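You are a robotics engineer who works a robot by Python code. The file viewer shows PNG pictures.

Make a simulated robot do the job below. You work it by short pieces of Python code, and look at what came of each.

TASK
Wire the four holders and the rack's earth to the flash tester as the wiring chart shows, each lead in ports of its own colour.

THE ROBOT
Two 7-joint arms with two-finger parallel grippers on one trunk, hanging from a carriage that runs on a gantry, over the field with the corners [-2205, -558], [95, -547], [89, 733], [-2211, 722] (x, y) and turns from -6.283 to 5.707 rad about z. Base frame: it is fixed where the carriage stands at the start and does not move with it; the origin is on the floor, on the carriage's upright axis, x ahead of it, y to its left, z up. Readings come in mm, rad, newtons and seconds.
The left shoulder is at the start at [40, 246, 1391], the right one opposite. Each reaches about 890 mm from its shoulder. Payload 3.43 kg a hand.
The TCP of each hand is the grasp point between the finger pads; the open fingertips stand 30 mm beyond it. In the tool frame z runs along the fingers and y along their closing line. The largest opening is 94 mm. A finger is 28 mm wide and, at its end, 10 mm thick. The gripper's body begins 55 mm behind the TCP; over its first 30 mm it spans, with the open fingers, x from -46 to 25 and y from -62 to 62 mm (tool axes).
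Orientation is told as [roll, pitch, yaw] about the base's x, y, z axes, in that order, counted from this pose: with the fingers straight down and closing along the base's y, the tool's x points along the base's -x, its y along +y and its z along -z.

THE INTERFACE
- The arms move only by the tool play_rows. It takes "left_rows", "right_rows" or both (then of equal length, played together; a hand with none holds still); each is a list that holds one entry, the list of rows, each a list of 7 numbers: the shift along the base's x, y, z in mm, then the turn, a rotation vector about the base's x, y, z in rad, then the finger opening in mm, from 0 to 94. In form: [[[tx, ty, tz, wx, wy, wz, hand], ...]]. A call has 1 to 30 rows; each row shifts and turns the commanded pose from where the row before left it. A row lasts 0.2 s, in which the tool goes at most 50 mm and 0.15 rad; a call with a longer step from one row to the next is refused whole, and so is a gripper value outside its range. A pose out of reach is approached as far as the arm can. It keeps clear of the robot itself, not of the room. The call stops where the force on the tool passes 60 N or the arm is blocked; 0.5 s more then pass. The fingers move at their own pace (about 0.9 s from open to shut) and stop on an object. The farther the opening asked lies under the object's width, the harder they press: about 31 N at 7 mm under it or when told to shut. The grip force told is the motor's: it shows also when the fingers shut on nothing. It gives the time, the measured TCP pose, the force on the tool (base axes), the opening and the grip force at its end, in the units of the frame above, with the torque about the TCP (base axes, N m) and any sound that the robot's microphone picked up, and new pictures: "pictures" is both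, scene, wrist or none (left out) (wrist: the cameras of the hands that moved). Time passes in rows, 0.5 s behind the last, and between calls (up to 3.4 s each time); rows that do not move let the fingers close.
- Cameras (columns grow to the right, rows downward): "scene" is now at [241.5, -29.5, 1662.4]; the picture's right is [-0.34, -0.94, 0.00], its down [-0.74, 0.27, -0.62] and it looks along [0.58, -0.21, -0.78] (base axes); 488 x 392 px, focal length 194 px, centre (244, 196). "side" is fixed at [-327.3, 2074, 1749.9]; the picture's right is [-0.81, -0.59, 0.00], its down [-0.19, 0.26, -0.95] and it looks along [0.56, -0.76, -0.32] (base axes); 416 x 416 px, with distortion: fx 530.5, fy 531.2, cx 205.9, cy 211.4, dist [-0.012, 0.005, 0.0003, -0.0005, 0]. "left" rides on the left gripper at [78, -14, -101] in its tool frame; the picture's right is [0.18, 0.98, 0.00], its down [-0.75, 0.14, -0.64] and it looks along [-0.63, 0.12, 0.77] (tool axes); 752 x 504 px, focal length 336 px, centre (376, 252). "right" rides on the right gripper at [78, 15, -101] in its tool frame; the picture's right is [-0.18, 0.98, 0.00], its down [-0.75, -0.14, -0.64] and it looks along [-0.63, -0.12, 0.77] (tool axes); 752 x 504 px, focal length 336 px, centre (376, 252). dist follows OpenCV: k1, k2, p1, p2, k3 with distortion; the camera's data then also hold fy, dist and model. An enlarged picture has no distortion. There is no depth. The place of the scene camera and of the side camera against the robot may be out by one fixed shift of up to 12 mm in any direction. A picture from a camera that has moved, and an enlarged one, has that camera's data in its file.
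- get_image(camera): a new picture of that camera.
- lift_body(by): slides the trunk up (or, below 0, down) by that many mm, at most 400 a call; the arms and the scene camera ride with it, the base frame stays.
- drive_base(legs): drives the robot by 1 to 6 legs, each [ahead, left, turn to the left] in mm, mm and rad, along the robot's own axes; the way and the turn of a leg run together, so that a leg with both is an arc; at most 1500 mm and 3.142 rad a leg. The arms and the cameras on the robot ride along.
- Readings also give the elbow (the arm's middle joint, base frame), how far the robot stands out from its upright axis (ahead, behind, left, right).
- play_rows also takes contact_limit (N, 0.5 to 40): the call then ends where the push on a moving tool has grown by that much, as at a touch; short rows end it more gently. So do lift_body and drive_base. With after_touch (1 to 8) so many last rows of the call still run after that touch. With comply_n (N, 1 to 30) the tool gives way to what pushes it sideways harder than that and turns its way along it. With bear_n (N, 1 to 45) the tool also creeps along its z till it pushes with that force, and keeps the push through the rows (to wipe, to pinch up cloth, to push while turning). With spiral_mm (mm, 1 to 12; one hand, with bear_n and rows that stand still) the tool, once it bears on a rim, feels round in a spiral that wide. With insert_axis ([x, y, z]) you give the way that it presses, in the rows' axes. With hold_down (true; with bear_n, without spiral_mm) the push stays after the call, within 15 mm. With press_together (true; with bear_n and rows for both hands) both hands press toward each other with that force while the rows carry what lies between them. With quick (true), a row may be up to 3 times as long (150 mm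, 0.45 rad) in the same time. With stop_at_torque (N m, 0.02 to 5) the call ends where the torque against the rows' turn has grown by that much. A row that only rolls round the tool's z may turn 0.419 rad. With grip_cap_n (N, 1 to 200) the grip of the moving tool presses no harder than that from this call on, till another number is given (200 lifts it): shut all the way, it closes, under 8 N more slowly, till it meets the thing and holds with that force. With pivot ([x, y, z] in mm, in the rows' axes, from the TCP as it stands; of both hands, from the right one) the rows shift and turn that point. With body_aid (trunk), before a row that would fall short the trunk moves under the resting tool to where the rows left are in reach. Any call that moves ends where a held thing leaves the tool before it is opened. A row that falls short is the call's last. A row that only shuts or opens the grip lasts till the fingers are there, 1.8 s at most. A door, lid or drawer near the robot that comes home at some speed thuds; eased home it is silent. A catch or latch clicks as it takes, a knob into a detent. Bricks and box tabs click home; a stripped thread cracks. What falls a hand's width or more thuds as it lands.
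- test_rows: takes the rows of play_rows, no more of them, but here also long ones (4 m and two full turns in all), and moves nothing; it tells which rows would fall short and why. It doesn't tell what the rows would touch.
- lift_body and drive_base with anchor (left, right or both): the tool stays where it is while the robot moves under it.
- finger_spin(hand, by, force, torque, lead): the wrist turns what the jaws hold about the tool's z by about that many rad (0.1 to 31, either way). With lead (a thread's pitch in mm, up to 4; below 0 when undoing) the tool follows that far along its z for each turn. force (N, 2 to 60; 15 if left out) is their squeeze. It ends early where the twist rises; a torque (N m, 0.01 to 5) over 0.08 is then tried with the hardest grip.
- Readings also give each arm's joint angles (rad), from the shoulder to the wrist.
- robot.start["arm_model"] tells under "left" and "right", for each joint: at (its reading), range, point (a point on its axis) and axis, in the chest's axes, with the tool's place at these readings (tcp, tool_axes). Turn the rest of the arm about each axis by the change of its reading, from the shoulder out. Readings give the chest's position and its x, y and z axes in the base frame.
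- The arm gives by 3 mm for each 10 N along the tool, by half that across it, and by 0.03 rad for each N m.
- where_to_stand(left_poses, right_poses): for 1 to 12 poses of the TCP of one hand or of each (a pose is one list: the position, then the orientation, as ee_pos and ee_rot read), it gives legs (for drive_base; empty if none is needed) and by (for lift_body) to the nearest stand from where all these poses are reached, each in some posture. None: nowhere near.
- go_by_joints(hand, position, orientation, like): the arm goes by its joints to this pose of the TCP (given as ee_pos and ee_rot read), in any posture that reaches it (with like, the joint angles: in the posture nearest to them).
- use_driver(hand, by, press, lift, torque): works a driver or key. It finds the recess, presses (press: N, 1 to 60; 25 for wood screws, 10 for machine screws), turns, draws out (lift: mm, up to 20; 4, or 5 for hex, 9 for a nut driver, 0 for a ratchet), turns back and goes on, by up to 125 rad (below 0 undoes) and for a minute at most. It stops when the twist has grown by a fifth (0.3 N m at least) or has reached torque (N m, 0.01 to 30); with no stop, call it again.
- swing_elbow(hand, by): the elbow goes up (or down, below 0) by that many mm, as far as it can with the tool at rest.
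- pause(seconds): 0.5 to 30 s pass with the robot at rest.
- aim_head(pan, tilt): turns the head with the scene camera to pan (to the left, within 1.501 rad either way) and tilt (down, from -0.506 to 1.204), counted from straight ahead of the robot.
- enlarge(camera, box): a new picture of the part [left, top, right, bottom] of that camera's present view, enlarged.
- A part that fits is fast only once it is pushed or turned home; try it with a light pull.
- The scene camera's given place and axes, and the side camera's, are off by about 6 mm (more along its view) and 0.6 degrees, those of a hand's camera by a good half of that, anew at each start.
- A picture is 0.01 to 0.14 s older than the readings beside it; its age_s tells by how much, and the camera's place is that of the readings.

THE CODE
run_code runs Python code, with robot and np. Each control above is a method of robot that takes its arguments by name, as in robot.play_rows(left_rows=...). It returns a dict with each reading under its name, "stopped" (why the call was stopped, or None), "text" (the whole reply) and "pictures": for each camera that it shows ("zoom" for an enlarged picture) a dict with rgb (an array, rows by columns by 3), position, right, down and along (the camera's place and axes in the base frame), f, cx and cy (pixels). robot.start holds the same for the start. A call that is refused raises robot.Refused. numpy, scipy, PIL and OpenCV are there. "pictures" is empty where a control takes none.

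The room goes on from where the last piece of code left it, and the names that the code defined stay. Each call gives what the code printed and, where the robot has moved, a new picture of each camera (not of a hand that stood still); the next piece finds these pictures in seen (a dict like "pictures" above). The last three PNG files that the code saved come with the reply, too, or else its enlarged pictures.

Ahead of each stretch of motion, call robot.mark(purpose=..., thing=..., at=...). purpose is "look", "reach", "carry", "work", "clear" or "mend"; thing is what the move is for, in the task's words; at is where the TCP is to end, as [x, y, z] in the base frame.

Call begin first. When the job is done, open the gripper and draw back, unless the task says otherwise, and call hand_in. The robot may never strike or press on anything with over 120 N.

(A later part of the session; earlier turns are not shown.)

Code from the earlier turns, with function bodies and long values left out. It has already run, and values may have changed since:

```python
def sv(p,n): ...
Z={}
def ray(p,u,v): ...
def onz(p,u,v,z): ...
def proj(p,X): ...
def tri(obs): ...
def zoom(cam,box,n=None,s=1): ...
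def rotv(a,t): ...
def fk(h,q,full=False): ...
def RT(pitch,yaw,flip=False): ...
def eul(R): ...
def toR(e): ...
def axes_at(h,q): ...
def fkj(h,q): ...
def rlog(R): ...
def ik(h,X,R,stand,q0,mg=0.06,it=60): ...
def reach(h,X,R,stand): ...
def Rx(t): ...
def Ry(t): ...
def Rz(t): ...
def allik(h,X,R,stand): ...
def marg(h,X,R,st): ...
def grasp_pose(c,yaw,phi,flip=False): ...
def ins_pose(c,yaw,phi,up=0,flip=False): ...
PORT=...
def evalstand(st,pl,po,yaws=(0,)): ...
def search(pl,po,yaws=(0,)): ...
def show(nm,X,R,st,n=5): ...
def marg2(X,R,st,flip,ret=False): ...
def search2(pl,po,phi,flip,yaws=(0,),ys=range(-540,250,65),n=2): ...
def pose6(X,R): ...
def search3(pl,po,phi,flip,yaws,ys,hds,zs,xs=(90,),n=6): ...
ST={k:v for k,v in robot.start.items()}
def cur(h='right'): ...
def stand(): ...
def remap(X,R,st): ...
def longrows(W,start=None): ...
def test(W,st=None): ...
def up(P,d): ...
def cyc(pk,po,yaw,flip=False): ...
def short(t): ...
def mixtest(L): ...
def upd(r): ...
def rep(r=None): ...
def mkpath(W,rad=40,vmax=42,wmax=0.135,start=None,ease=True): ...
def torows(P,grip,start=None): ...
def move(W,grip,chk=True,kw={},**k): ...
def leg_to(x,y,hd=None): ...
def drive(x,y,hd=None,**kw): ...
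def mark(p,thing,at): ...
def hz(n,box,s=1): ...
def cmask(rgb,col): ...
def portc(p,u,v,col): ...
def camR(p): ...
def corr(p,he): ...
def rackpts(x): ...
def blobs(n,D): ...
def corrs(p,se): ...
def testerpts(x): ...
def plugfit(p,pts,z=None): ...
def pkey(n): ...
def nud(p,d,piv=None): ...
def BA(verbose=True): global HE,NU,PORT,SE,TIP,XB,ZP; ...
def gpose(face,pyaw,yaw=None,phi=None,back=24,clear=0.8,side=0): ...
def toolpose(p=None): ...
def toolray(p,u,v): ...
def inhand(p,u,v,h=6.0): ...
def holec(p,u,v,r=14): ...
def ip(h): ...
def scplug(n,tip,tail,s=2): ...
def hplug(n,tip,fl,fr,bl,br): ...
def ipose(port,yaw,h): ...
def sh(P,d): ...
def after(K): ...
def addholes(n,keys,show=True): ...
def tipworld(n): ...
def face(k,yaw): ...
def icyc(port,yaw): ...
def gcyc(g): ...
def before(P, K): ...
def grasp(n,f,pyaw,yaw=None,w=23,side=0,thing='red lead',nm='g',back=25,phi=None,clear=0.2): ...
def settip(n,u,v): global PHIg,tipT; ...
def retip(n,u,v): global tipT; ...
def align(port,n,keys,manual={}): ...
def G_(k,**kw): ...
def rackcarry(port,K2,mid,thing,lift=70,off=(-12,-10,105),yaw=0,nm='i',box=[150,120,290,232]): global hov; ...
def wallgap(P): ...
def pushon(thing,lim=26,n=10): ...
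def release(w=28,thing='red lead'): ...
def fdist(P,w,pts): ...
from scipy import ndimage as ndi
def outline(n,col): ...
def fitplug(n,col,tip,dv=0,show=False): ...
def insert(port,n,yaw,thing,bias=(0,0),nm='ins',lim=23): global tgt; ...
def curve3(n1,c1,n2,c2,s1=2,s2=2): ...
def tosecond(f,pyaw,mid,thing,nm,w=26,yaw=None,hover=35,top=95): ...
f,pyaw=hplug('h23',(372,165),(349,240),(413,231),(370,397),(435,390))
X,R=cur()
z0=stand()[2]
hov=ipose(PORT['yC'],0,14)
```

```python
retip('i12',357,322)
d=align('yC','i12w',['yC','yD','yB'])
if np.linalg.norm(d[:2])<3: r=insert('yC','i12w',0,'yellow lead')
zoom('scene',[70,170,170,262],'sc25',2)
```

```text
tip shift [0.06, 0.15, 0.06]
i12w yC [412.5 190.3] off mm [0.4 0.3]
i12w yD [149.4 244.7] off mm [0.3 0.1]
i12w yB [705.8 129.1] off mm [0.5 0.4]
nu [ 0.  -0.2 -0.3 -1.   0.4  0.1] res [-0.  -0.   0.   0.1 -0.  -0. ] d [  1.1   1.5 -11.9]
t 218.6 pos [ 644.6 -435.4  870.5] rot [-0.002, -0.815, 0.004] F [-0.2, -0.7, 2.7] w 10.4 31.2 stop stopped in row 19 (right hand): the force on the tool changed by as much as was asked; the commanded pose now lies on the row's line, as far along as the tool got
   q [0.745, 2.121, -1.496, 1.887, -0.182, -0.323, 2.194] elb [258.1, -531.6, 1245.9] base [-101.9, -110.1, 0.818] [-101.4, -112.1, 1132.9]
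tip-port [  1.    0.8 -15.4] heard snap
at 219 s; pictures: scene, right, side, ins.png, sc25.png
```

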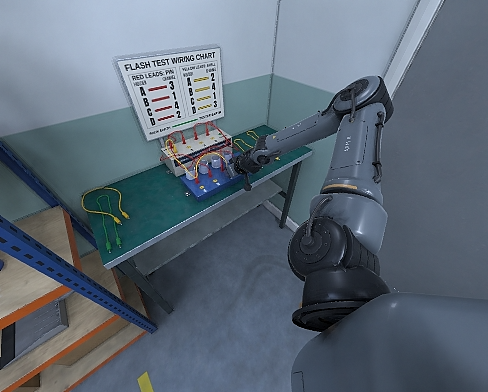

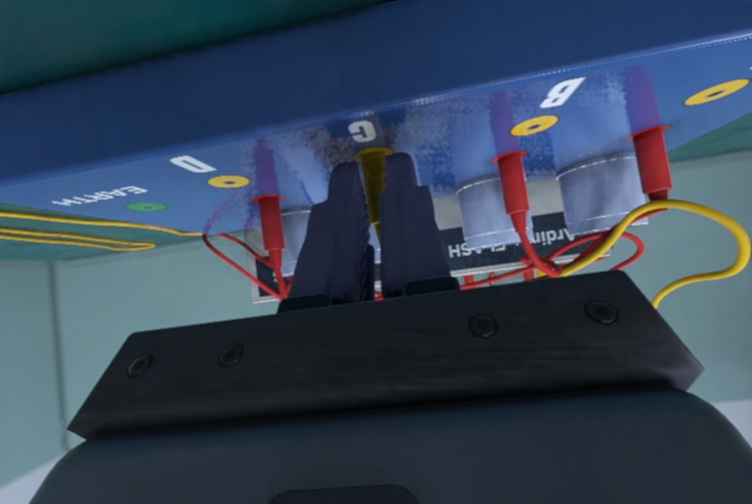

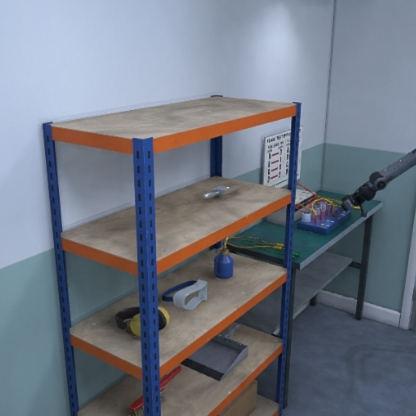

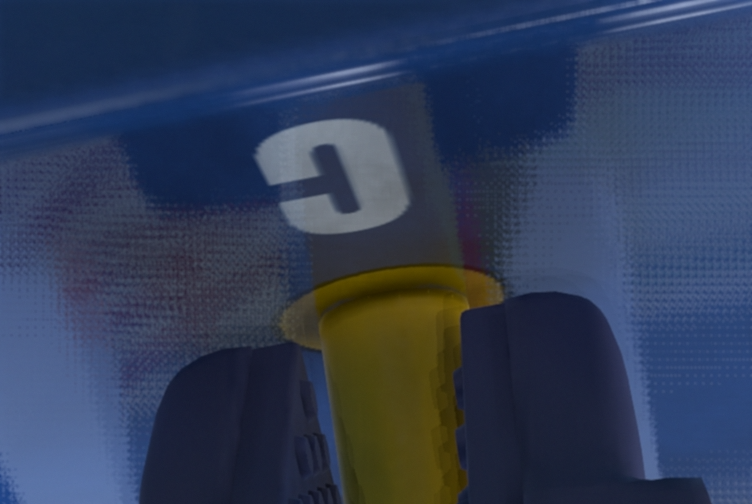

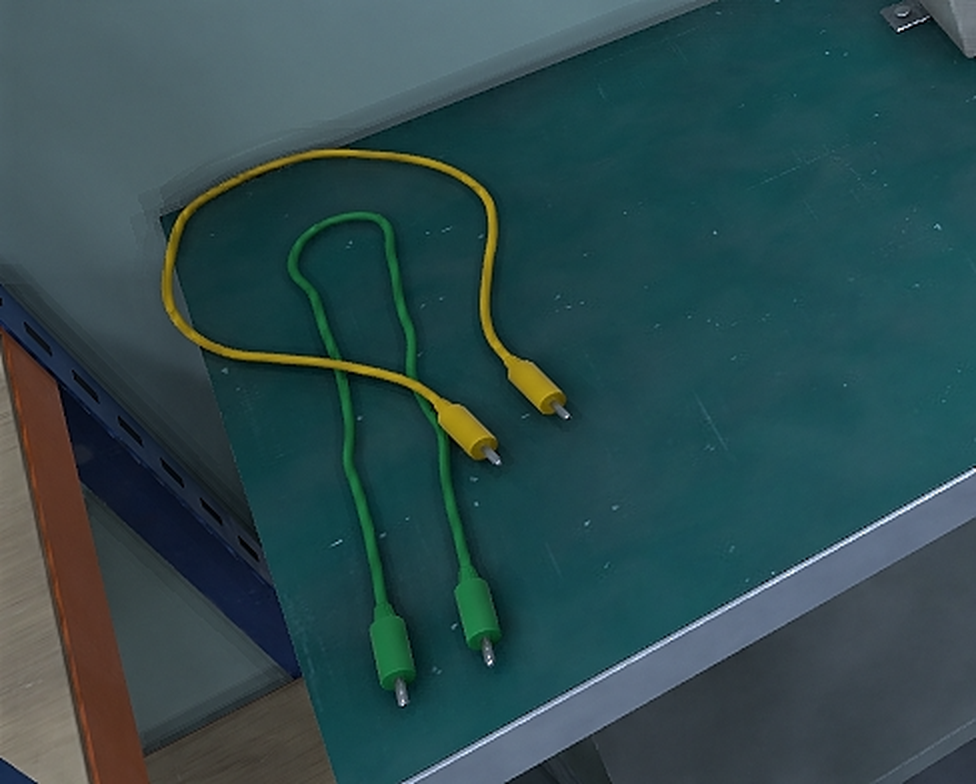

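```python
fb,yb=scplug('sc25',(569,417),(517,369));fa,ya=scplug('sc25',(500,463),(449,411));print(fb,yb,fa,ya)
gb=gpose(fb,yb,back=25);X,R=cur();ret=(X-45*R[:,2]+[0,0,25],R);z0=stand()[2]
for K in ([88,40,z0,1.17],[88,90,z0,1.17],[88,70,z0,1.25]):
    pre=before(up(gb,135),K);mid=(np.array([570,-410,975.]),RT(-0.1,-0.1))
    print(K,pre[0],mixtest([(p,stand()) for p in (ret,mid,pre)]+[(p,K) for p in [gb,up(gb,70)]+icyc('y2',0)+gcyc(gpose([735,20,ZP],-0.7,back=25))]))
```

```text
[729.3   3.9 806.5] 0.23315074487244114 [721.8  35.6 806.5] 0.21974137341633998
[88, 40, 1132.9, 1.17] [ 523.7 -371.4  967.5] ok
[88, 90, 1132.9, 1.17] [ 506.4 -418.3  967.5] ok
[88, 70, 1132.9, 1.25] [ 488.4 -447.7  967.5] ok
at 219 s; pictures: scene, side
```

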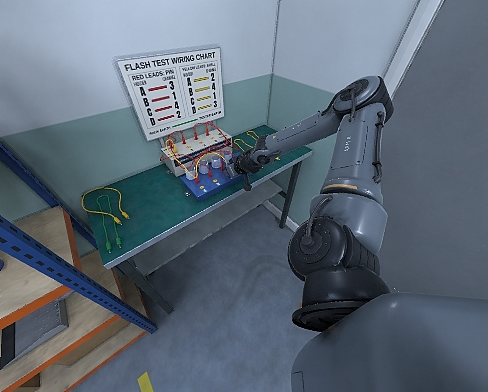

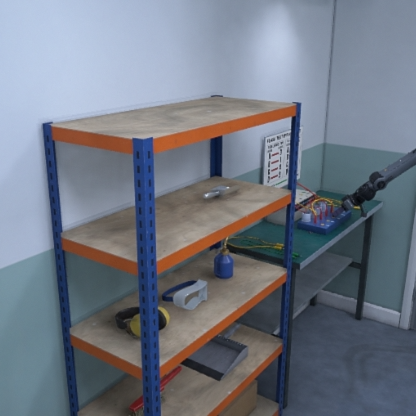

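```python
K=[88,70,z0,1.17]
release(24,'yellow lead');X,R=cur();ret=(X-45*R[:,2]+[0,0,25],R);pre=before(up(gb,135),K)
mark('reach','yellow lead',gb[0])
r=move([ret,mid,pre],25,rad=35)
r=drive(K[0],K[1],K[3])
if not r['stopped']:
    r=move([up(gb,35)],25)
    hz('h25',[270,100,490,270])
```

```text
t 222.9 pos [ 512.6 -401.9  966.9] rot [-0.003, 0.769, -0.121] F [0.4, 0.2, -0.4] w 24.6 0.1 stop None
   q [-0.77, 2.41, -0.745, 1.311, -1.061, 1.627, 1.963] elb [404.4, -284.4, 1288.8] base [-102.0, -110.1, 0.817] [-102.1, -111.4, 1131.7]
    {"right joints allow a turn about the tool's z of": [0.698, -6.283]}
t 225.2 pos [764.4   6.6 967.2] rot [-0.003, 0.767, 0.227] F [0.8, 0.0, 0.4] w 24.6 0.1 stop None
   q [-0.764, 2.41, -0.745, 1.312, -1.063, 1.623, 1.963] elb [622.7, 80.9, 1287.4] base [89.8, 71.3, 1.17] [88.0, 67.3, 1131.4]
t 226.5 pos [764.5  13.5 867.9] rot [-0.005, 0.767, 0.232] F [-0.8, -0.2, 0.5] w 24.6 0.0 stop None
   q [-0.897, 2.204, -0.461, 1.223, -1.073, 1.426, 2.096] elb [652.5, 51.0, 1227.3] base [89.9, 71.4, 1.17] [86.7, 68.4, 1133.2]
    {"right joints allow a turn about the tool's z of": [1.222, -6.283]}
at 226 s; pictures: scene, right, left, side, h25.png
```

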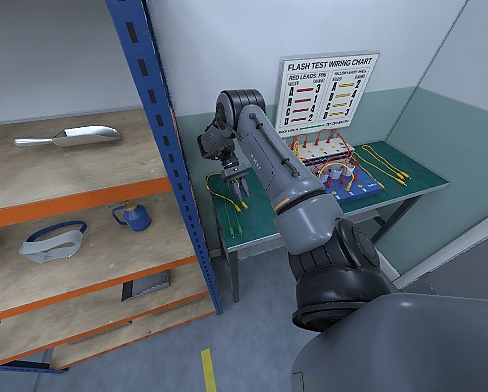

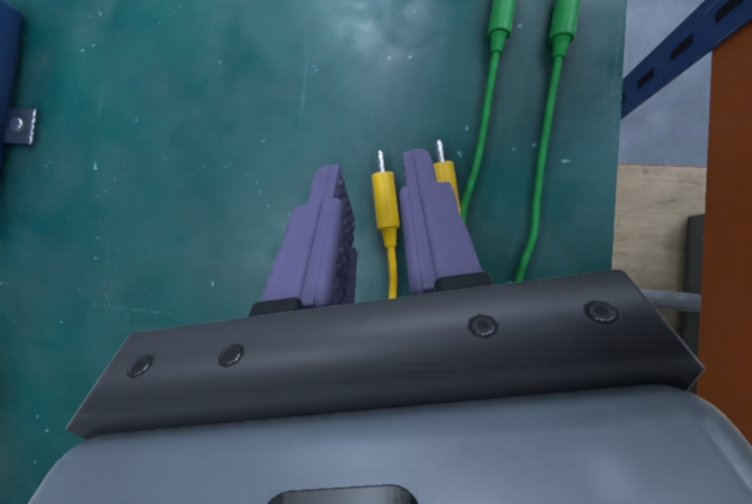

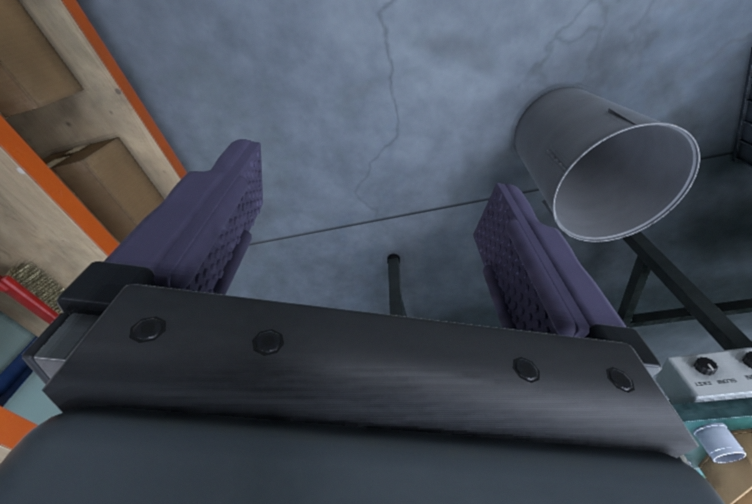

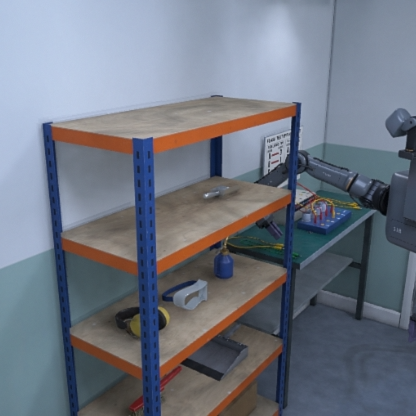

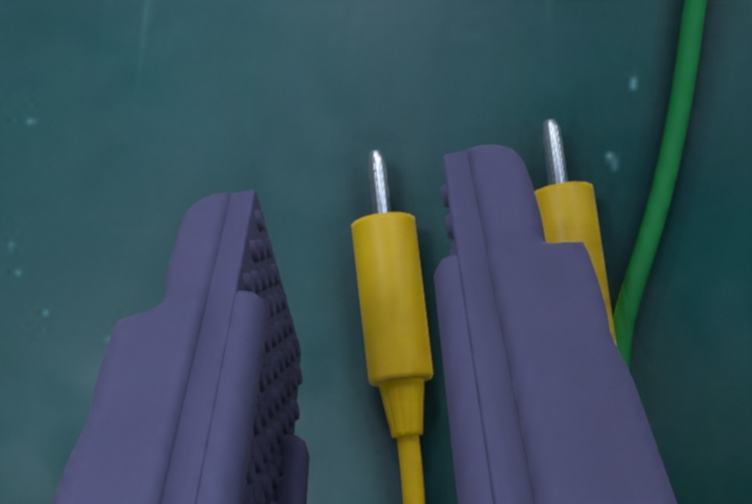

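```python
f,pyaw=hplug('h25',(375,150),(351,223),(415,216),(369,382),(433,376))
grasp('h25',f,pyaw,w=23,side=-0.5,nm='h26',clear=0.3,thing='yellow lead');
def findtip(n,v0=20,v1=110,du=0):
    # top of the pin against the bench
    im=Z[n]['rgb'].astype(float)[v0:v1,335:385];m=(im[...,0]>0.72*im[...,1])&(im[...,0]>45)
    m=ndi.binary_opening(m,np.ones((3,3)));yy,xx=np.nonzero(m);t=yy.min();return 335+xx[yy<t+7].mean()+0.5-0.5,v0+t
print(findtip('h26'),findtip('h24'),findtip('h22'),findtip('h20'))
if 9<ST['right_gripper_width']<12.5:
    settip('h26',*findtip('h26'))
    X,R=cur();hov=ipose(PORT['y2'],0,14)
    W=[(X+[0,-5,70],R),(np.array([810,-130,1020.]),RT(0.1,0.1)),sh(hov,[-12,45,105]),sh(hov,[-2,0,60]),hov]
    t=test(W+[up(hov,-42)]);print(t)
    if 'every' in t:
        mark('carry','yellow lead',up(hov,-28)[0])
        r=move(W,0,rad=30,vmax=38)
        hz('i13',[300,30,450,180]);hz('i13w',[150,0,550,268]);zoom('scene',[200,115,360,245],'sc26',2)
```

```text
pin 13.3 body 30.1 dia 12.0 yaw 0.204 [726.5   3.9 806.5]
t 228.5 pos [762.1  12.2 832.1] rot [0.004, 0.767, 0.206] F [0.1, 0.1, -0.1] w 23.4 0.1 stop None
   q [-0.962, 2.124, -0.354, 1.192, -1.051, 1.365, 2.162] elb [662.0, 36.6, 1201.9] base [89.9, 71.4, 1.17] [86.6, 68.4, 1133.2]
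    {"right joints allow a turn about the tool's z of": [1.222, -6.283]}
corner [751.6  10.1 800.8]
t 229.2 pos [762.2  12.1 832. ] rot [0.004, 0.767, 0.206] F [0.0, -1.5, 0.6] w 10.5 31.2 stop None
   q [-0.962, 2.124, -0.354, 1.192, -1.051, 1.365, 2.162] elb [662.0, 36.6, 1201.9] base [89.9, 71.4, 1.17] [86.6, 68.3, 1133.1]
    {'left_mean force': [0.3, 0.1, 0.37], 'right_mean force': [0.2, -0.11, 0.35], "right joints allow a turn about the tool's z of": [1.222, -6.283]}
corner [751.4   9.2 800.3]
(np.float64(356.5247524752475), np.int64(64)) (np.float64(355.50485436893206), np.int64(54)) (np.float64(358.52252252252254), np.int64(54)) (np.float64(349.8888888888889), np.int64(53))
tipT [17.7 -0.  52.2] h 6.0 phi 0.766
every row is in reach
t 233.3 pos [ 865.6 -368.2  960.5] rot [-0.005, -0.805, 0.0] F [0.5, 0.1, -0.4] w 10.5 31.4 stop None
   q [2.047, 2.567, -1.197, 1.353, -1.243, -0.374, 1.196] elb [428.3, -296.5, 1017.2] base [89.9, 71.4, 1.17] [87.9, 67.4, 1134.4]
    {"right joints allow a turn about the tool's z of": [1.92, -4.189]}
at 234 s; pictures: scene, right, side, i13.png, i13w.png, sc26.png
```

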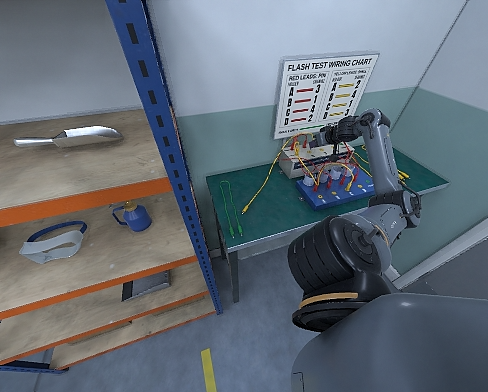

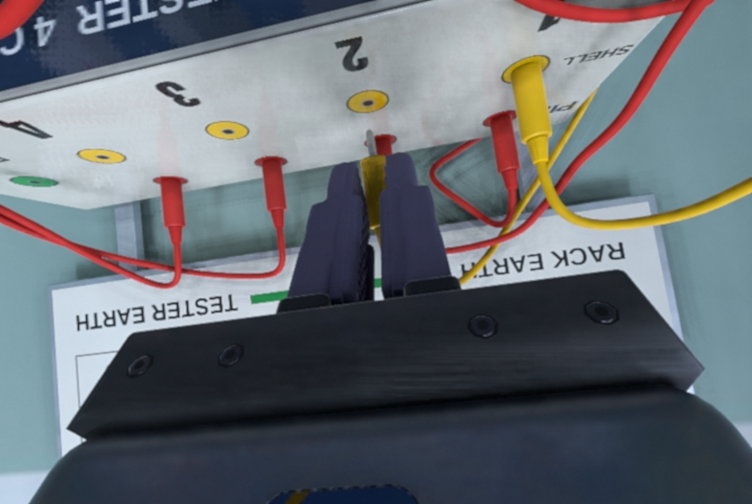

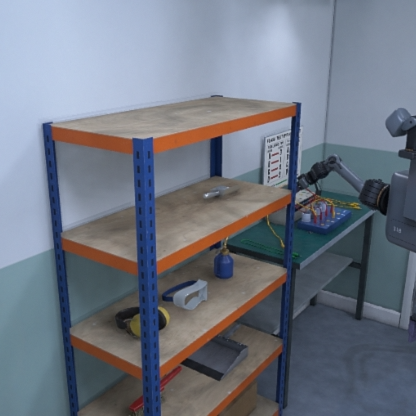

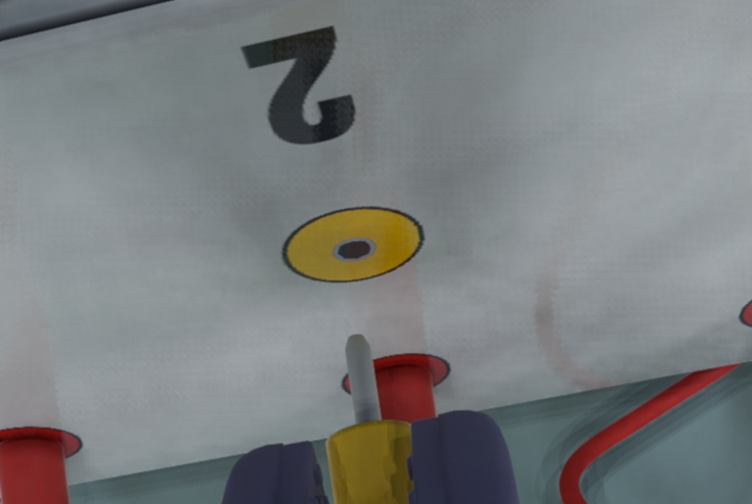

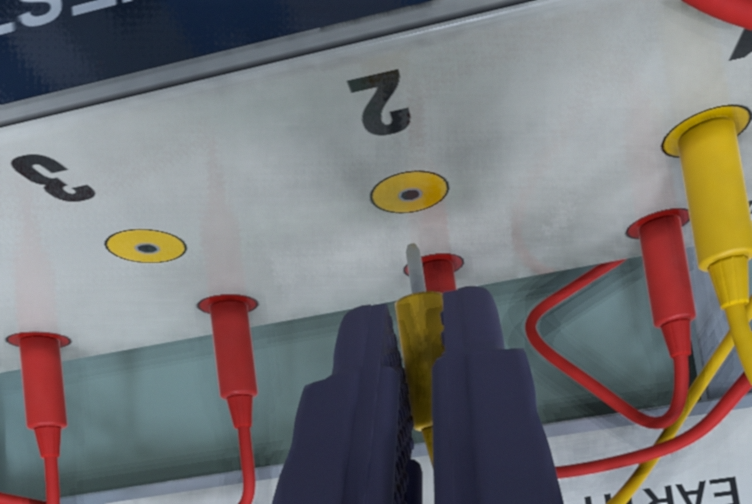

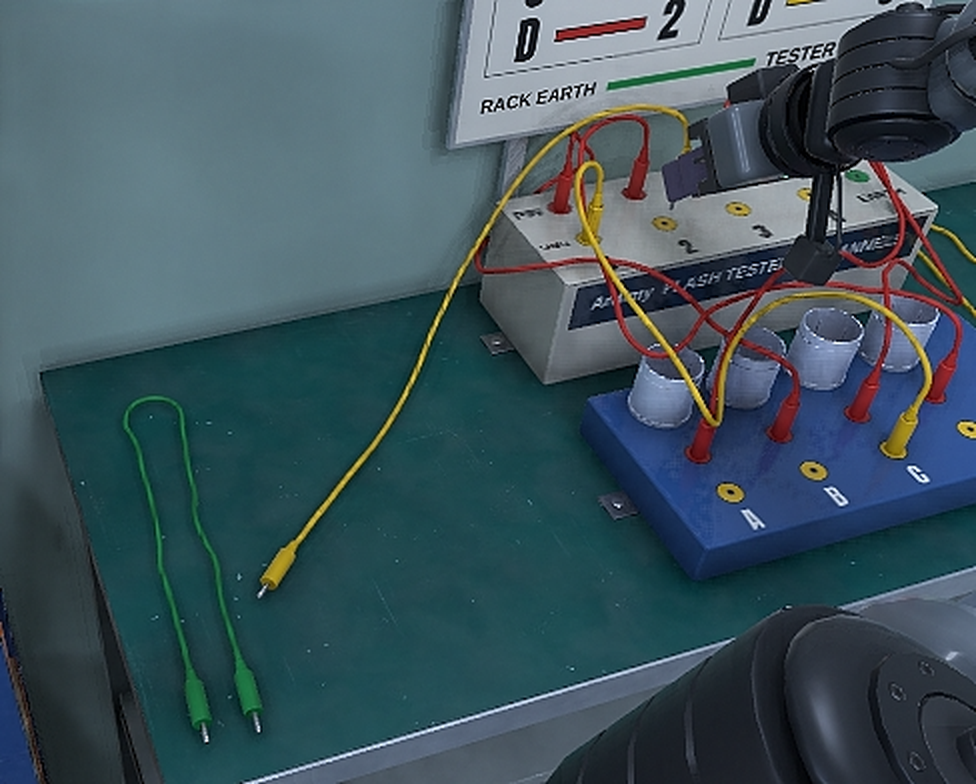

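```python
retip('i13',357,334)
d=align('y2','i13w',['y2','y3'])
if np.linalg.norm(d[:2])<3: r=insert('y2','i13w',0,'yellow lead');zoom('scene',[205,165,295,240],'sc27',2)
```

```text
tip shift [-0.13, 0.04, -0.12]
i13w y2 [410.1 193.3] off mm [0.8 0.6]
i13w y3 [146.8 247. ] off mm [0.9 0.8]
nu [-0.2 -0.5 -0.5  0.1  0.8 -0.6] res [-0.1  0.   0.  -0. ] d [  0.7   1.  -12.6]
t 238.6 pos [ 866.3 -366.2  934.3] rot [0.007, -0.816, -0.002] F [1.8, -0.8, 2.2] w 10.5 31.2 stop stopped in row 19 (right hand): the force on the tool changed by as much as was asked; the commanded pose now lies on the row's line, as far along as the tool got
   q [2.231, 2.555, -1.147, 1.321, -1.292, -0.504, 1.052] elb [438.4, -275.2, 977.8] base [90.0, 71.4, 1.17] [88.3, 67.7, 1131.6]
tip-port [  0.5   1.6 -13.4] heard snap
at 239 s; pictures: scene, right, side, ins.png, sc27.png
```

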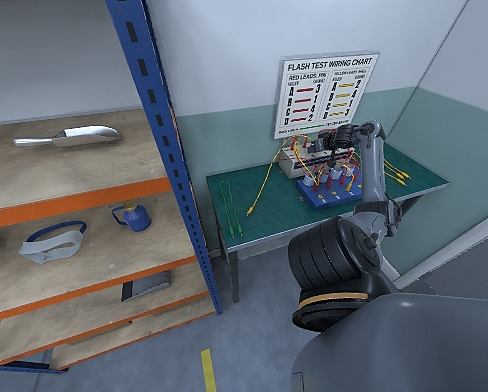

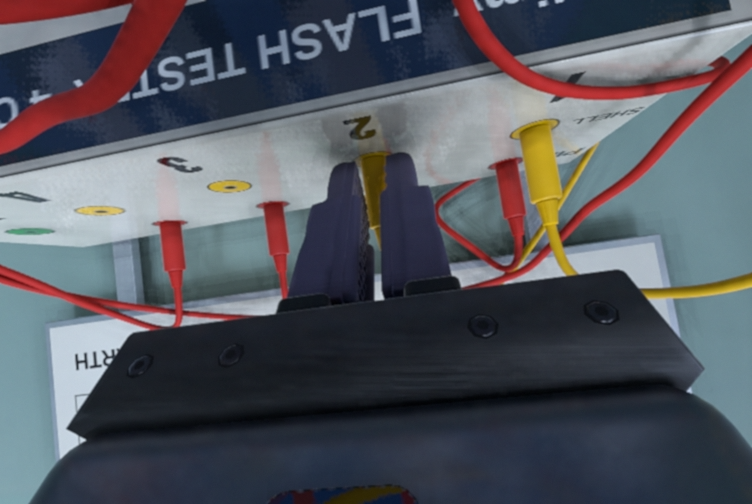

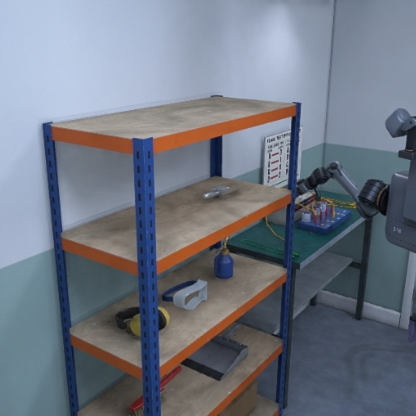

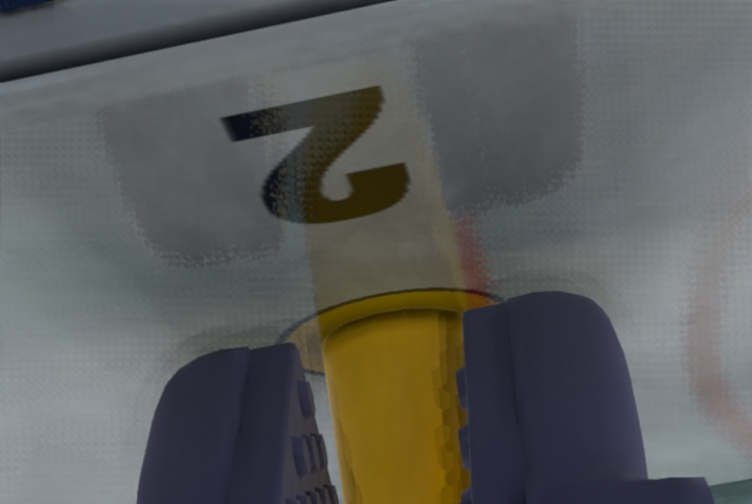

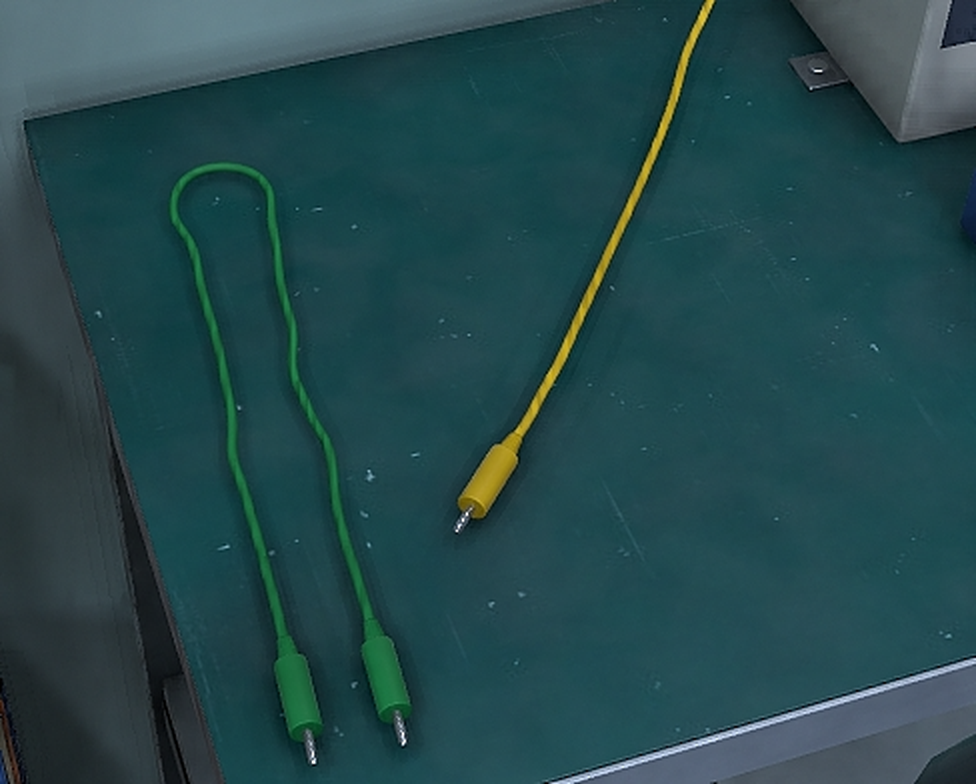

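```python
f,pyaw=scplug('sc27',(456,533),(506,449));print(f,pyaw)
g=gpose(f,pyaw,pyaw+0.12,back=25)
release(24,'yellow lead');X,R=cur()
W=[(X-35*R[:,2]+[0,0,55],R),(np.array([820,-240,1060.]),RT(-0.35,-0.15)),(np.array([780,-100,1020.]),RT(0.15,-0.3))]
t=test(W+[up(g,95),g]);print(t)
if 'every' in t:
    mark('reach','yellow lead',g[0]);move(W,26,rad=30)
    if ST['right_elbow'][2]>1130:
        move([up(g,90),up(g,35)],26,rad=25);hz('h27',[270,100,490,270])
```

```text
[696.8   6.7 806.5] -0.7676273010820415
every row is in reach
t 242.5 pos [ 779.3  -98.5 1020.8] rot [-0.003, 0.158, -0.3] F [-0.5, 0.3, 0.2] w 26.4 0.1 stop None
   q [0.602, 2.311, -1.009, 1.573, -1.426, 0.717, 2.494] elb [535.3, -194.3, 1317.1] base [89.9, 71.4, 1.17] [88.2, 67.6, 1133.9]
    {"right joints allow a turn about the tool's z of": [0.524, -5.76]}
t 244.5 pos [724.9 -17.9 867. ] rot [-0.001, 0.765, -0.649] F [-0.2, -0.4, 0.7] w 26.4 0.0 stop None
   q [0.773, 1.991, -1.421, 1.501, -1.159, 1.089, 2.904] elb [599.3, -185.4, 1212.3] base [89.9, 71.4, 1.17] [86.8, 68.1, 1131.9]
    {"right joints allow a turn about the tool's z of": [0.175, -6.283]}
at 244 s; pictures: scene, right, side, h27.png
```

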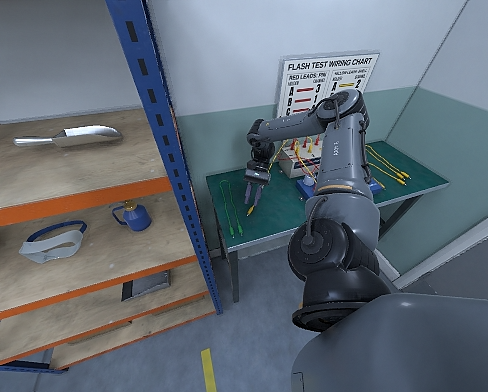

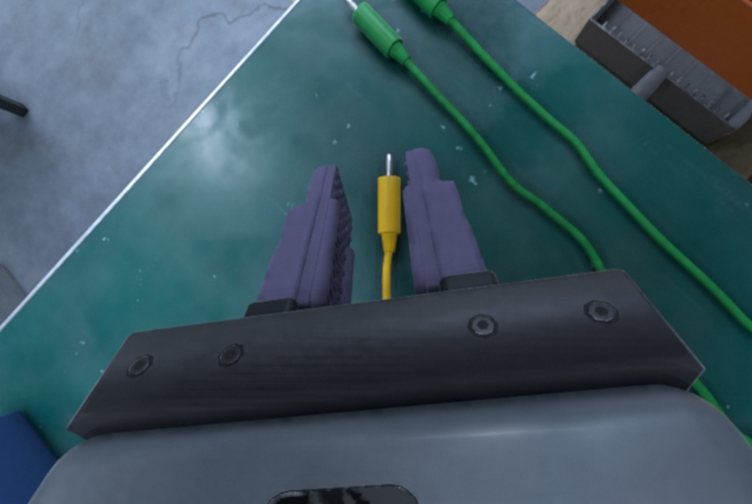

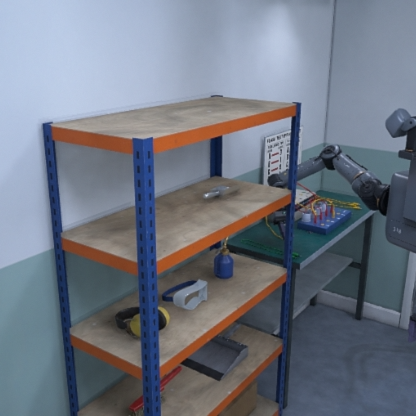

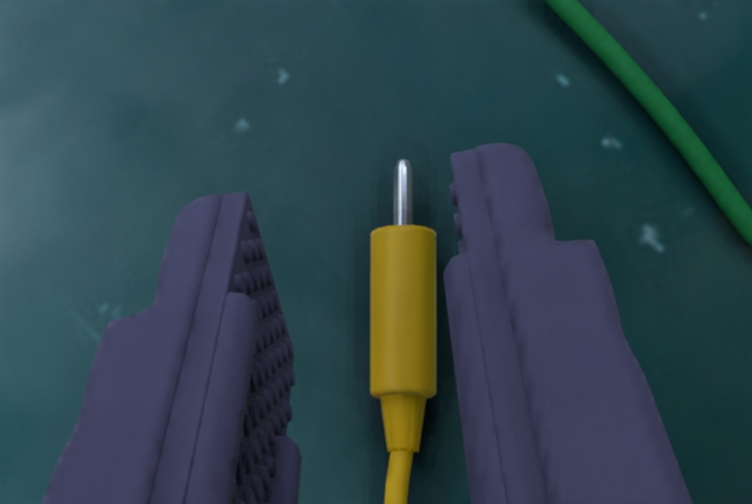

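```python
f,pyaw=hplug('h27',(402,159),(370,233),(436,232),(370,394),(437,394))
g=gpose(f,pyaw,-0.68,back=25);t=test([g]);print(t)
if 'every' in t:
    grasp('h27',f,pyaw,-0.68,w=25,nm='h28',clear=0.3,thing='yellow lead')
    settip('h28',*findtip('h28'));X,R=cur();z0=stand()[2];hov=ipose(PORT['yA'],0,14)
    for K2 in ([-110,20,z0,0.95],[-100,40,z0,0.85],[-80,70,z0,0.85],[-130,-40,z0,1.0]):
        pre=before(sh(hov,[-12,5,115]),K2);W=[(X+[5,0,70],R),(np.array([770,-40,975.]),RT(0.1,-0.2)),pre]
        print(K2,pre[0],mixtest([(p,stand()) for p in W]+[(p,K2) for p in [hov,up(hov,-42),sh(hov,[-32,0,20])]]))
```

```text
pin 13.9 body 30.1 dia 12.3 yaw -0.785 [697.1   6.5 806.5]
every row is in reach
t 246.5 pos [723.9 -18.  831.8] rot [0.001, 0.766, -0.682] F [-1.2, 0.3, 0.5] w 25.3 0.1 stop None
   q [0.909, 1.948, -1.576, 1.473, -1.101, 1.044, 2.944] elb [602.0, -190.1, 1190.0] base [89.9, 71.4, 1.17] [86.9, 68.1, 1131.5]
    {"right joints allow a turn about the tool's z of": [0.175, -6.283]}
corner [715.6 -11.2 800.5]
t 247.3 pos [723.9 -18.1 831.8] rot [0.001, 0.766, -0.682] F [0.3, -0.3, 0.2] w 10.5 31.3 stop None
   q [0.909, 1.948, -1.576, 1.473, -1.101, 1.044, 2.944] elb [602.0, -190.1, 1190.0] base [89.9, 71.4, 1.17] [86.8, 68.1, 1131.5]
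    {'left_mean force': [-0.29, 0.24, 0.07], 'right_mean force': [0.13, -0.08, 0.31], "right joints allow a turn about the tool's z of": [0.175, -6.283]}
corner [715.4 -12.1 801.3]
tipT [18.7 -0.9 54.2] h 5.2 phi 0.765
[-110, 20, 1131.5, 0.95] [ 877.2  -76.6 1015. ] ok
[-100, 40, 1131.5, 0.85] [ 884.5  -19.1 1015. ] ok
[-80, 70, 1131.5, 0.85] [ 874.9  -53.9 1015. ] ok
[-130, -40, 1131.5, 1.0] [ 878.5  -53.4 1015. ] ok
at 247 s; pictures: scene, right, side, h28.png
```

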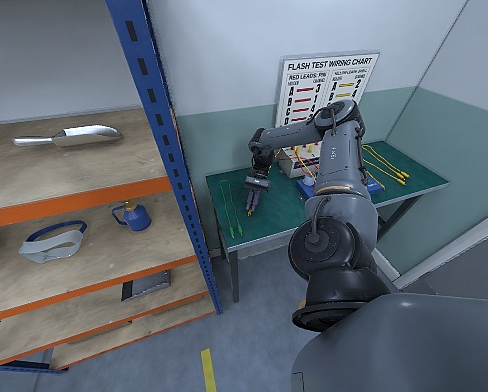

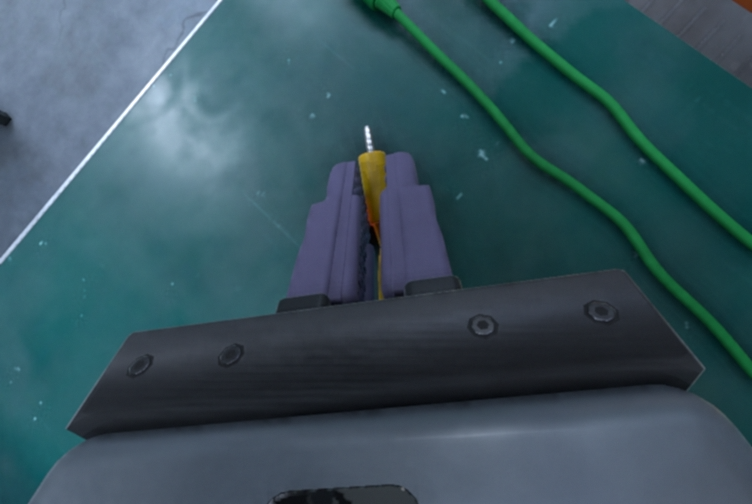

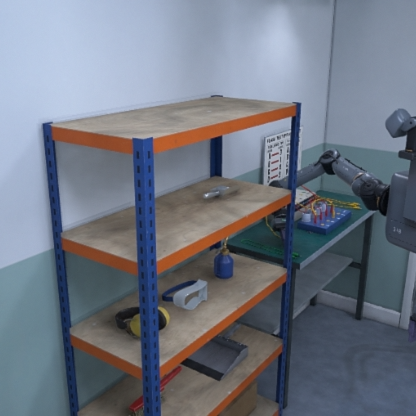

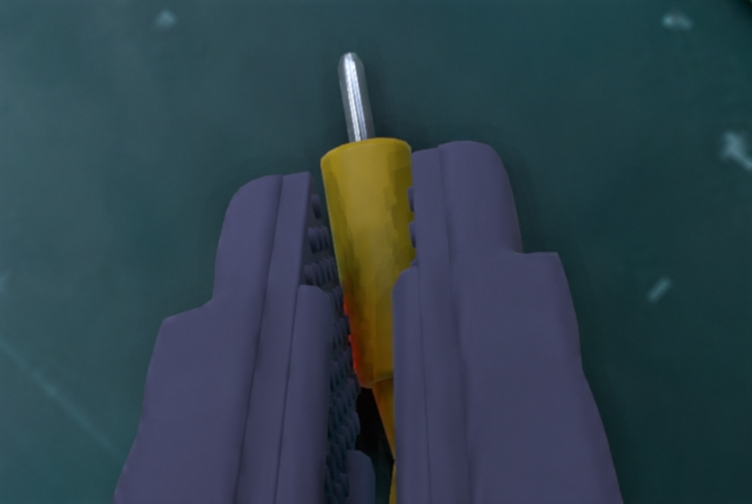

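```python
rackcarry('yA',[-95,10,z0,0.92],[(np.array([770,-40,965.]),RT(0.1,-0.2))],'yellow lead',off=(-22,5,100),nm='i14',box=[150,110,290,222])
```

```text
[ 854.4  -49.3 1000. ] ok
t 251.0 pos [853.9 -49.6 999.3] rot [-0.006, -0.804, 0.248] F [-0.1, -0.2, 0.8] w 10.4 30.6 stop None
   q [1.009, 2.489, -1.346, 2.089, -0.597, -0.195, 2.239] elb [458.6, -273.6, 1271.3] base [89.9, 71.5, 1.17] [87.4, 66.8, 1133.1]
    {"right joints allow a turn about the tool's z of": [0.873, -5.411]}
t 252.9 pos [ 616.2 -298.4  999.2] rot [-0.006, -0.8, -0.002] F [-0.3, 0.3, -0.2] w 10.4 30.7 stop None
   q [1.009, 2.487, -1.346, 2.087, -0.597, -0.195, 2.239] elb [182.6, -416.2, 1273.8] base [-95.8, 10.2, 0.918] [-96.8, 4.6, 1133.3]
t 254.3 pos [ 641.3 -298.4  900. ] rot [0.007, -0.806, -0.009] F [0.3, 0.3, -0.1] w 10.4 30.6 stop None
   q [1.065, 2.302, -1.627, 1.972, -0.368, -0.325, 2.128] elb [234.3, -421.1, 1230.0] base [-96.3, 10.1, 0.918] [-96.7, 4.6, 1133.4]
    {"right joints allow a turn about the tool's z of": [1.047, -6.109]}
at 254 s; pictures: scene, right, left, side, i14.png, i14w.png, i14s.png
```

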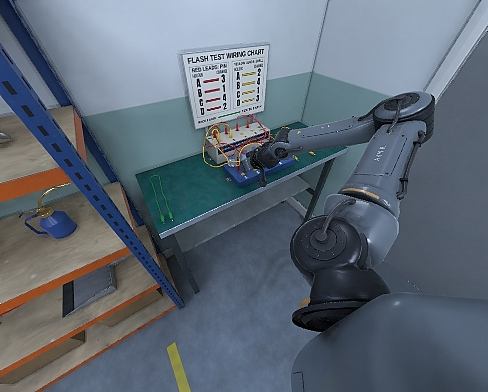

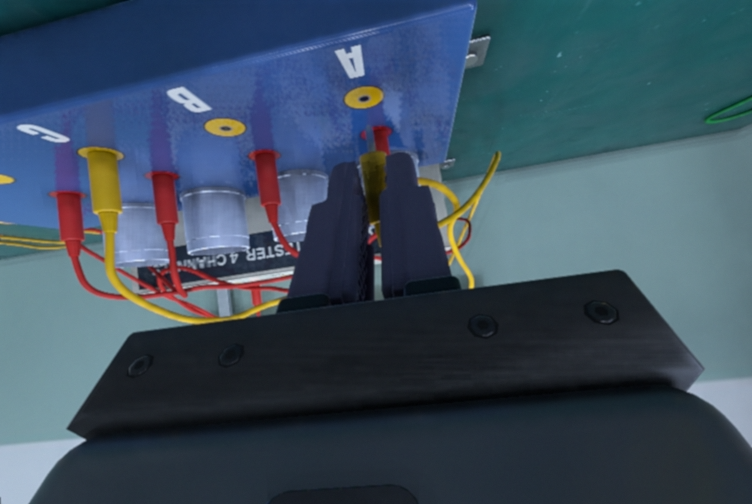

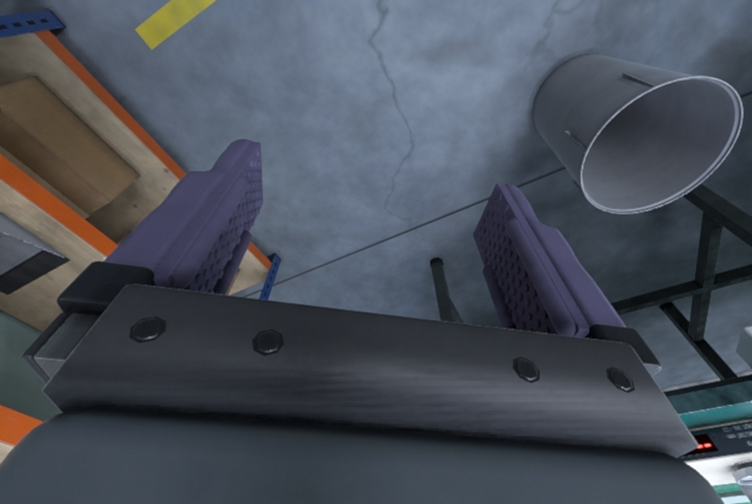

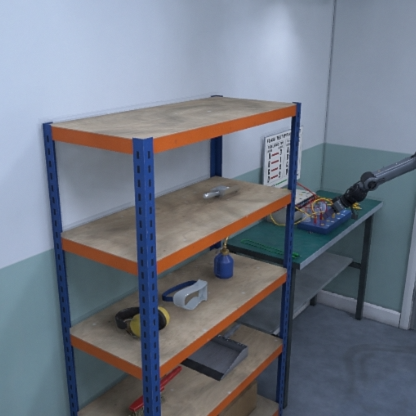

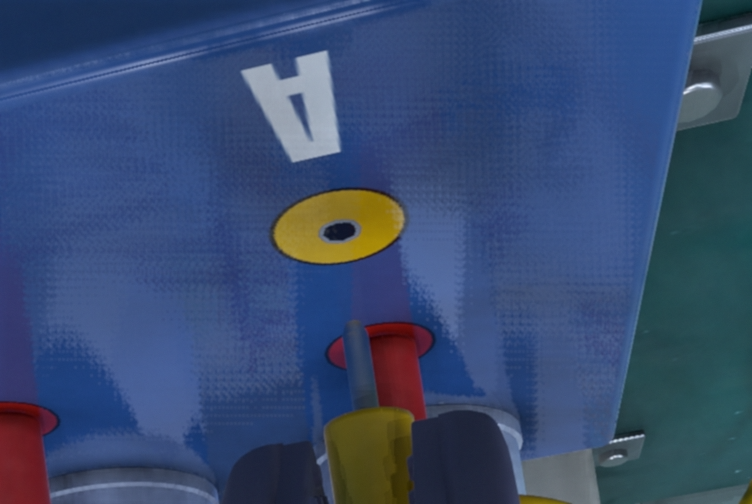

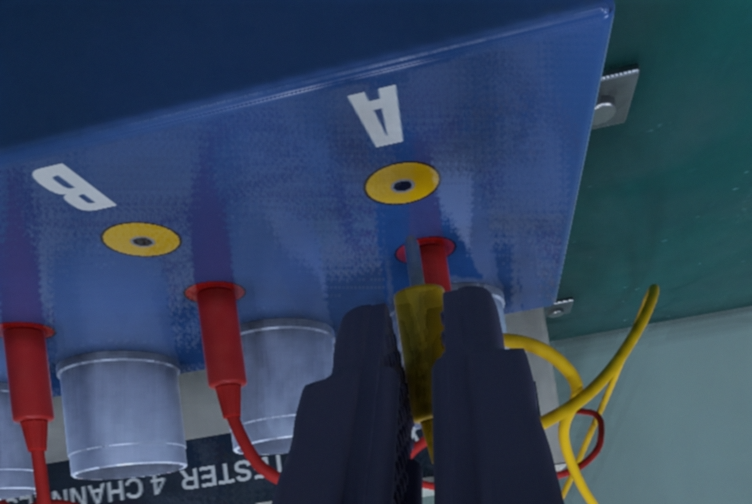

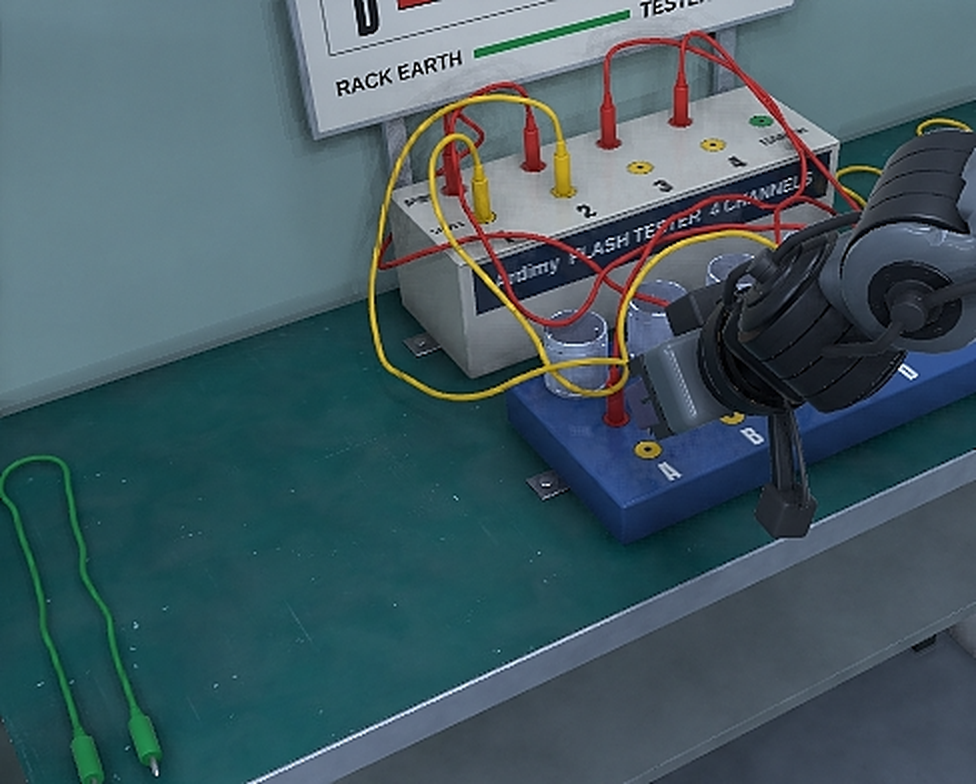

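```python
retip('i14',353,320)
d=align('yA','i14w',['yA','yB'])
if np.linalg.norm(d[:2])<3: r=insert('yA','i14w',0,'yellow lead')
zoom('scene',[125,160,215,235],'sc28',2);zoom('scene',[225,105,295,161],'sc29',2)
print(curve3('i14s',[(720,48),(750,80),(780,112),(803,145),(802,185)],'i12s',[(545,82),(570,92),(600,120),(640,160),(670,205),(673,245),(640,265)]))
```

```text
tip shift [0.0, 0.55, 0.0]
i14w yA [402.2 184.7] off mm [-0.6  0.3]
i14w yB [142.4 240.3] off mm [0.1 0.1]
nu [-0.8  0.5  0.2 -0.1 -0.   0.1] res [ 0.2 -0.  -0.1  0.1] d [  0.4   0.  -12.9]
t 258.6 pos [ 643.5 -297.1  870.8] rot [-0.002, -0.825, 0.005] F [1.4, -0.7, 1.6] w 10.4 30.5 stop stopped in row 19 (right hand): the force on the tool changed by as much as was asked; the commanded pose now lies on the row's line, as far along as the tool got
   q [1.08, 2.26, -1.728, 1.95, -0.258, -0.365, 2.08] elb [244.3, -419.1, 1218.8] base [-96.2, 10.1, 0.918] [-96.1, 4.5, 1132.3]
tip-port [  2.8   1.2 -15.7] heard snap
[[ 935.  -536.3  954.     0.2]
 [ 905.9 -545.9  937.     0.6]
 [ 864.8 -545.6  928.1    0.4]
 [ 822.4 -536.6  921.5    0.2]
 [ 832.3 -547.3  881.     0.2]]
at 259 s; pictures: scene, right, side, ins.png, sc28.png, sc29.png
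```

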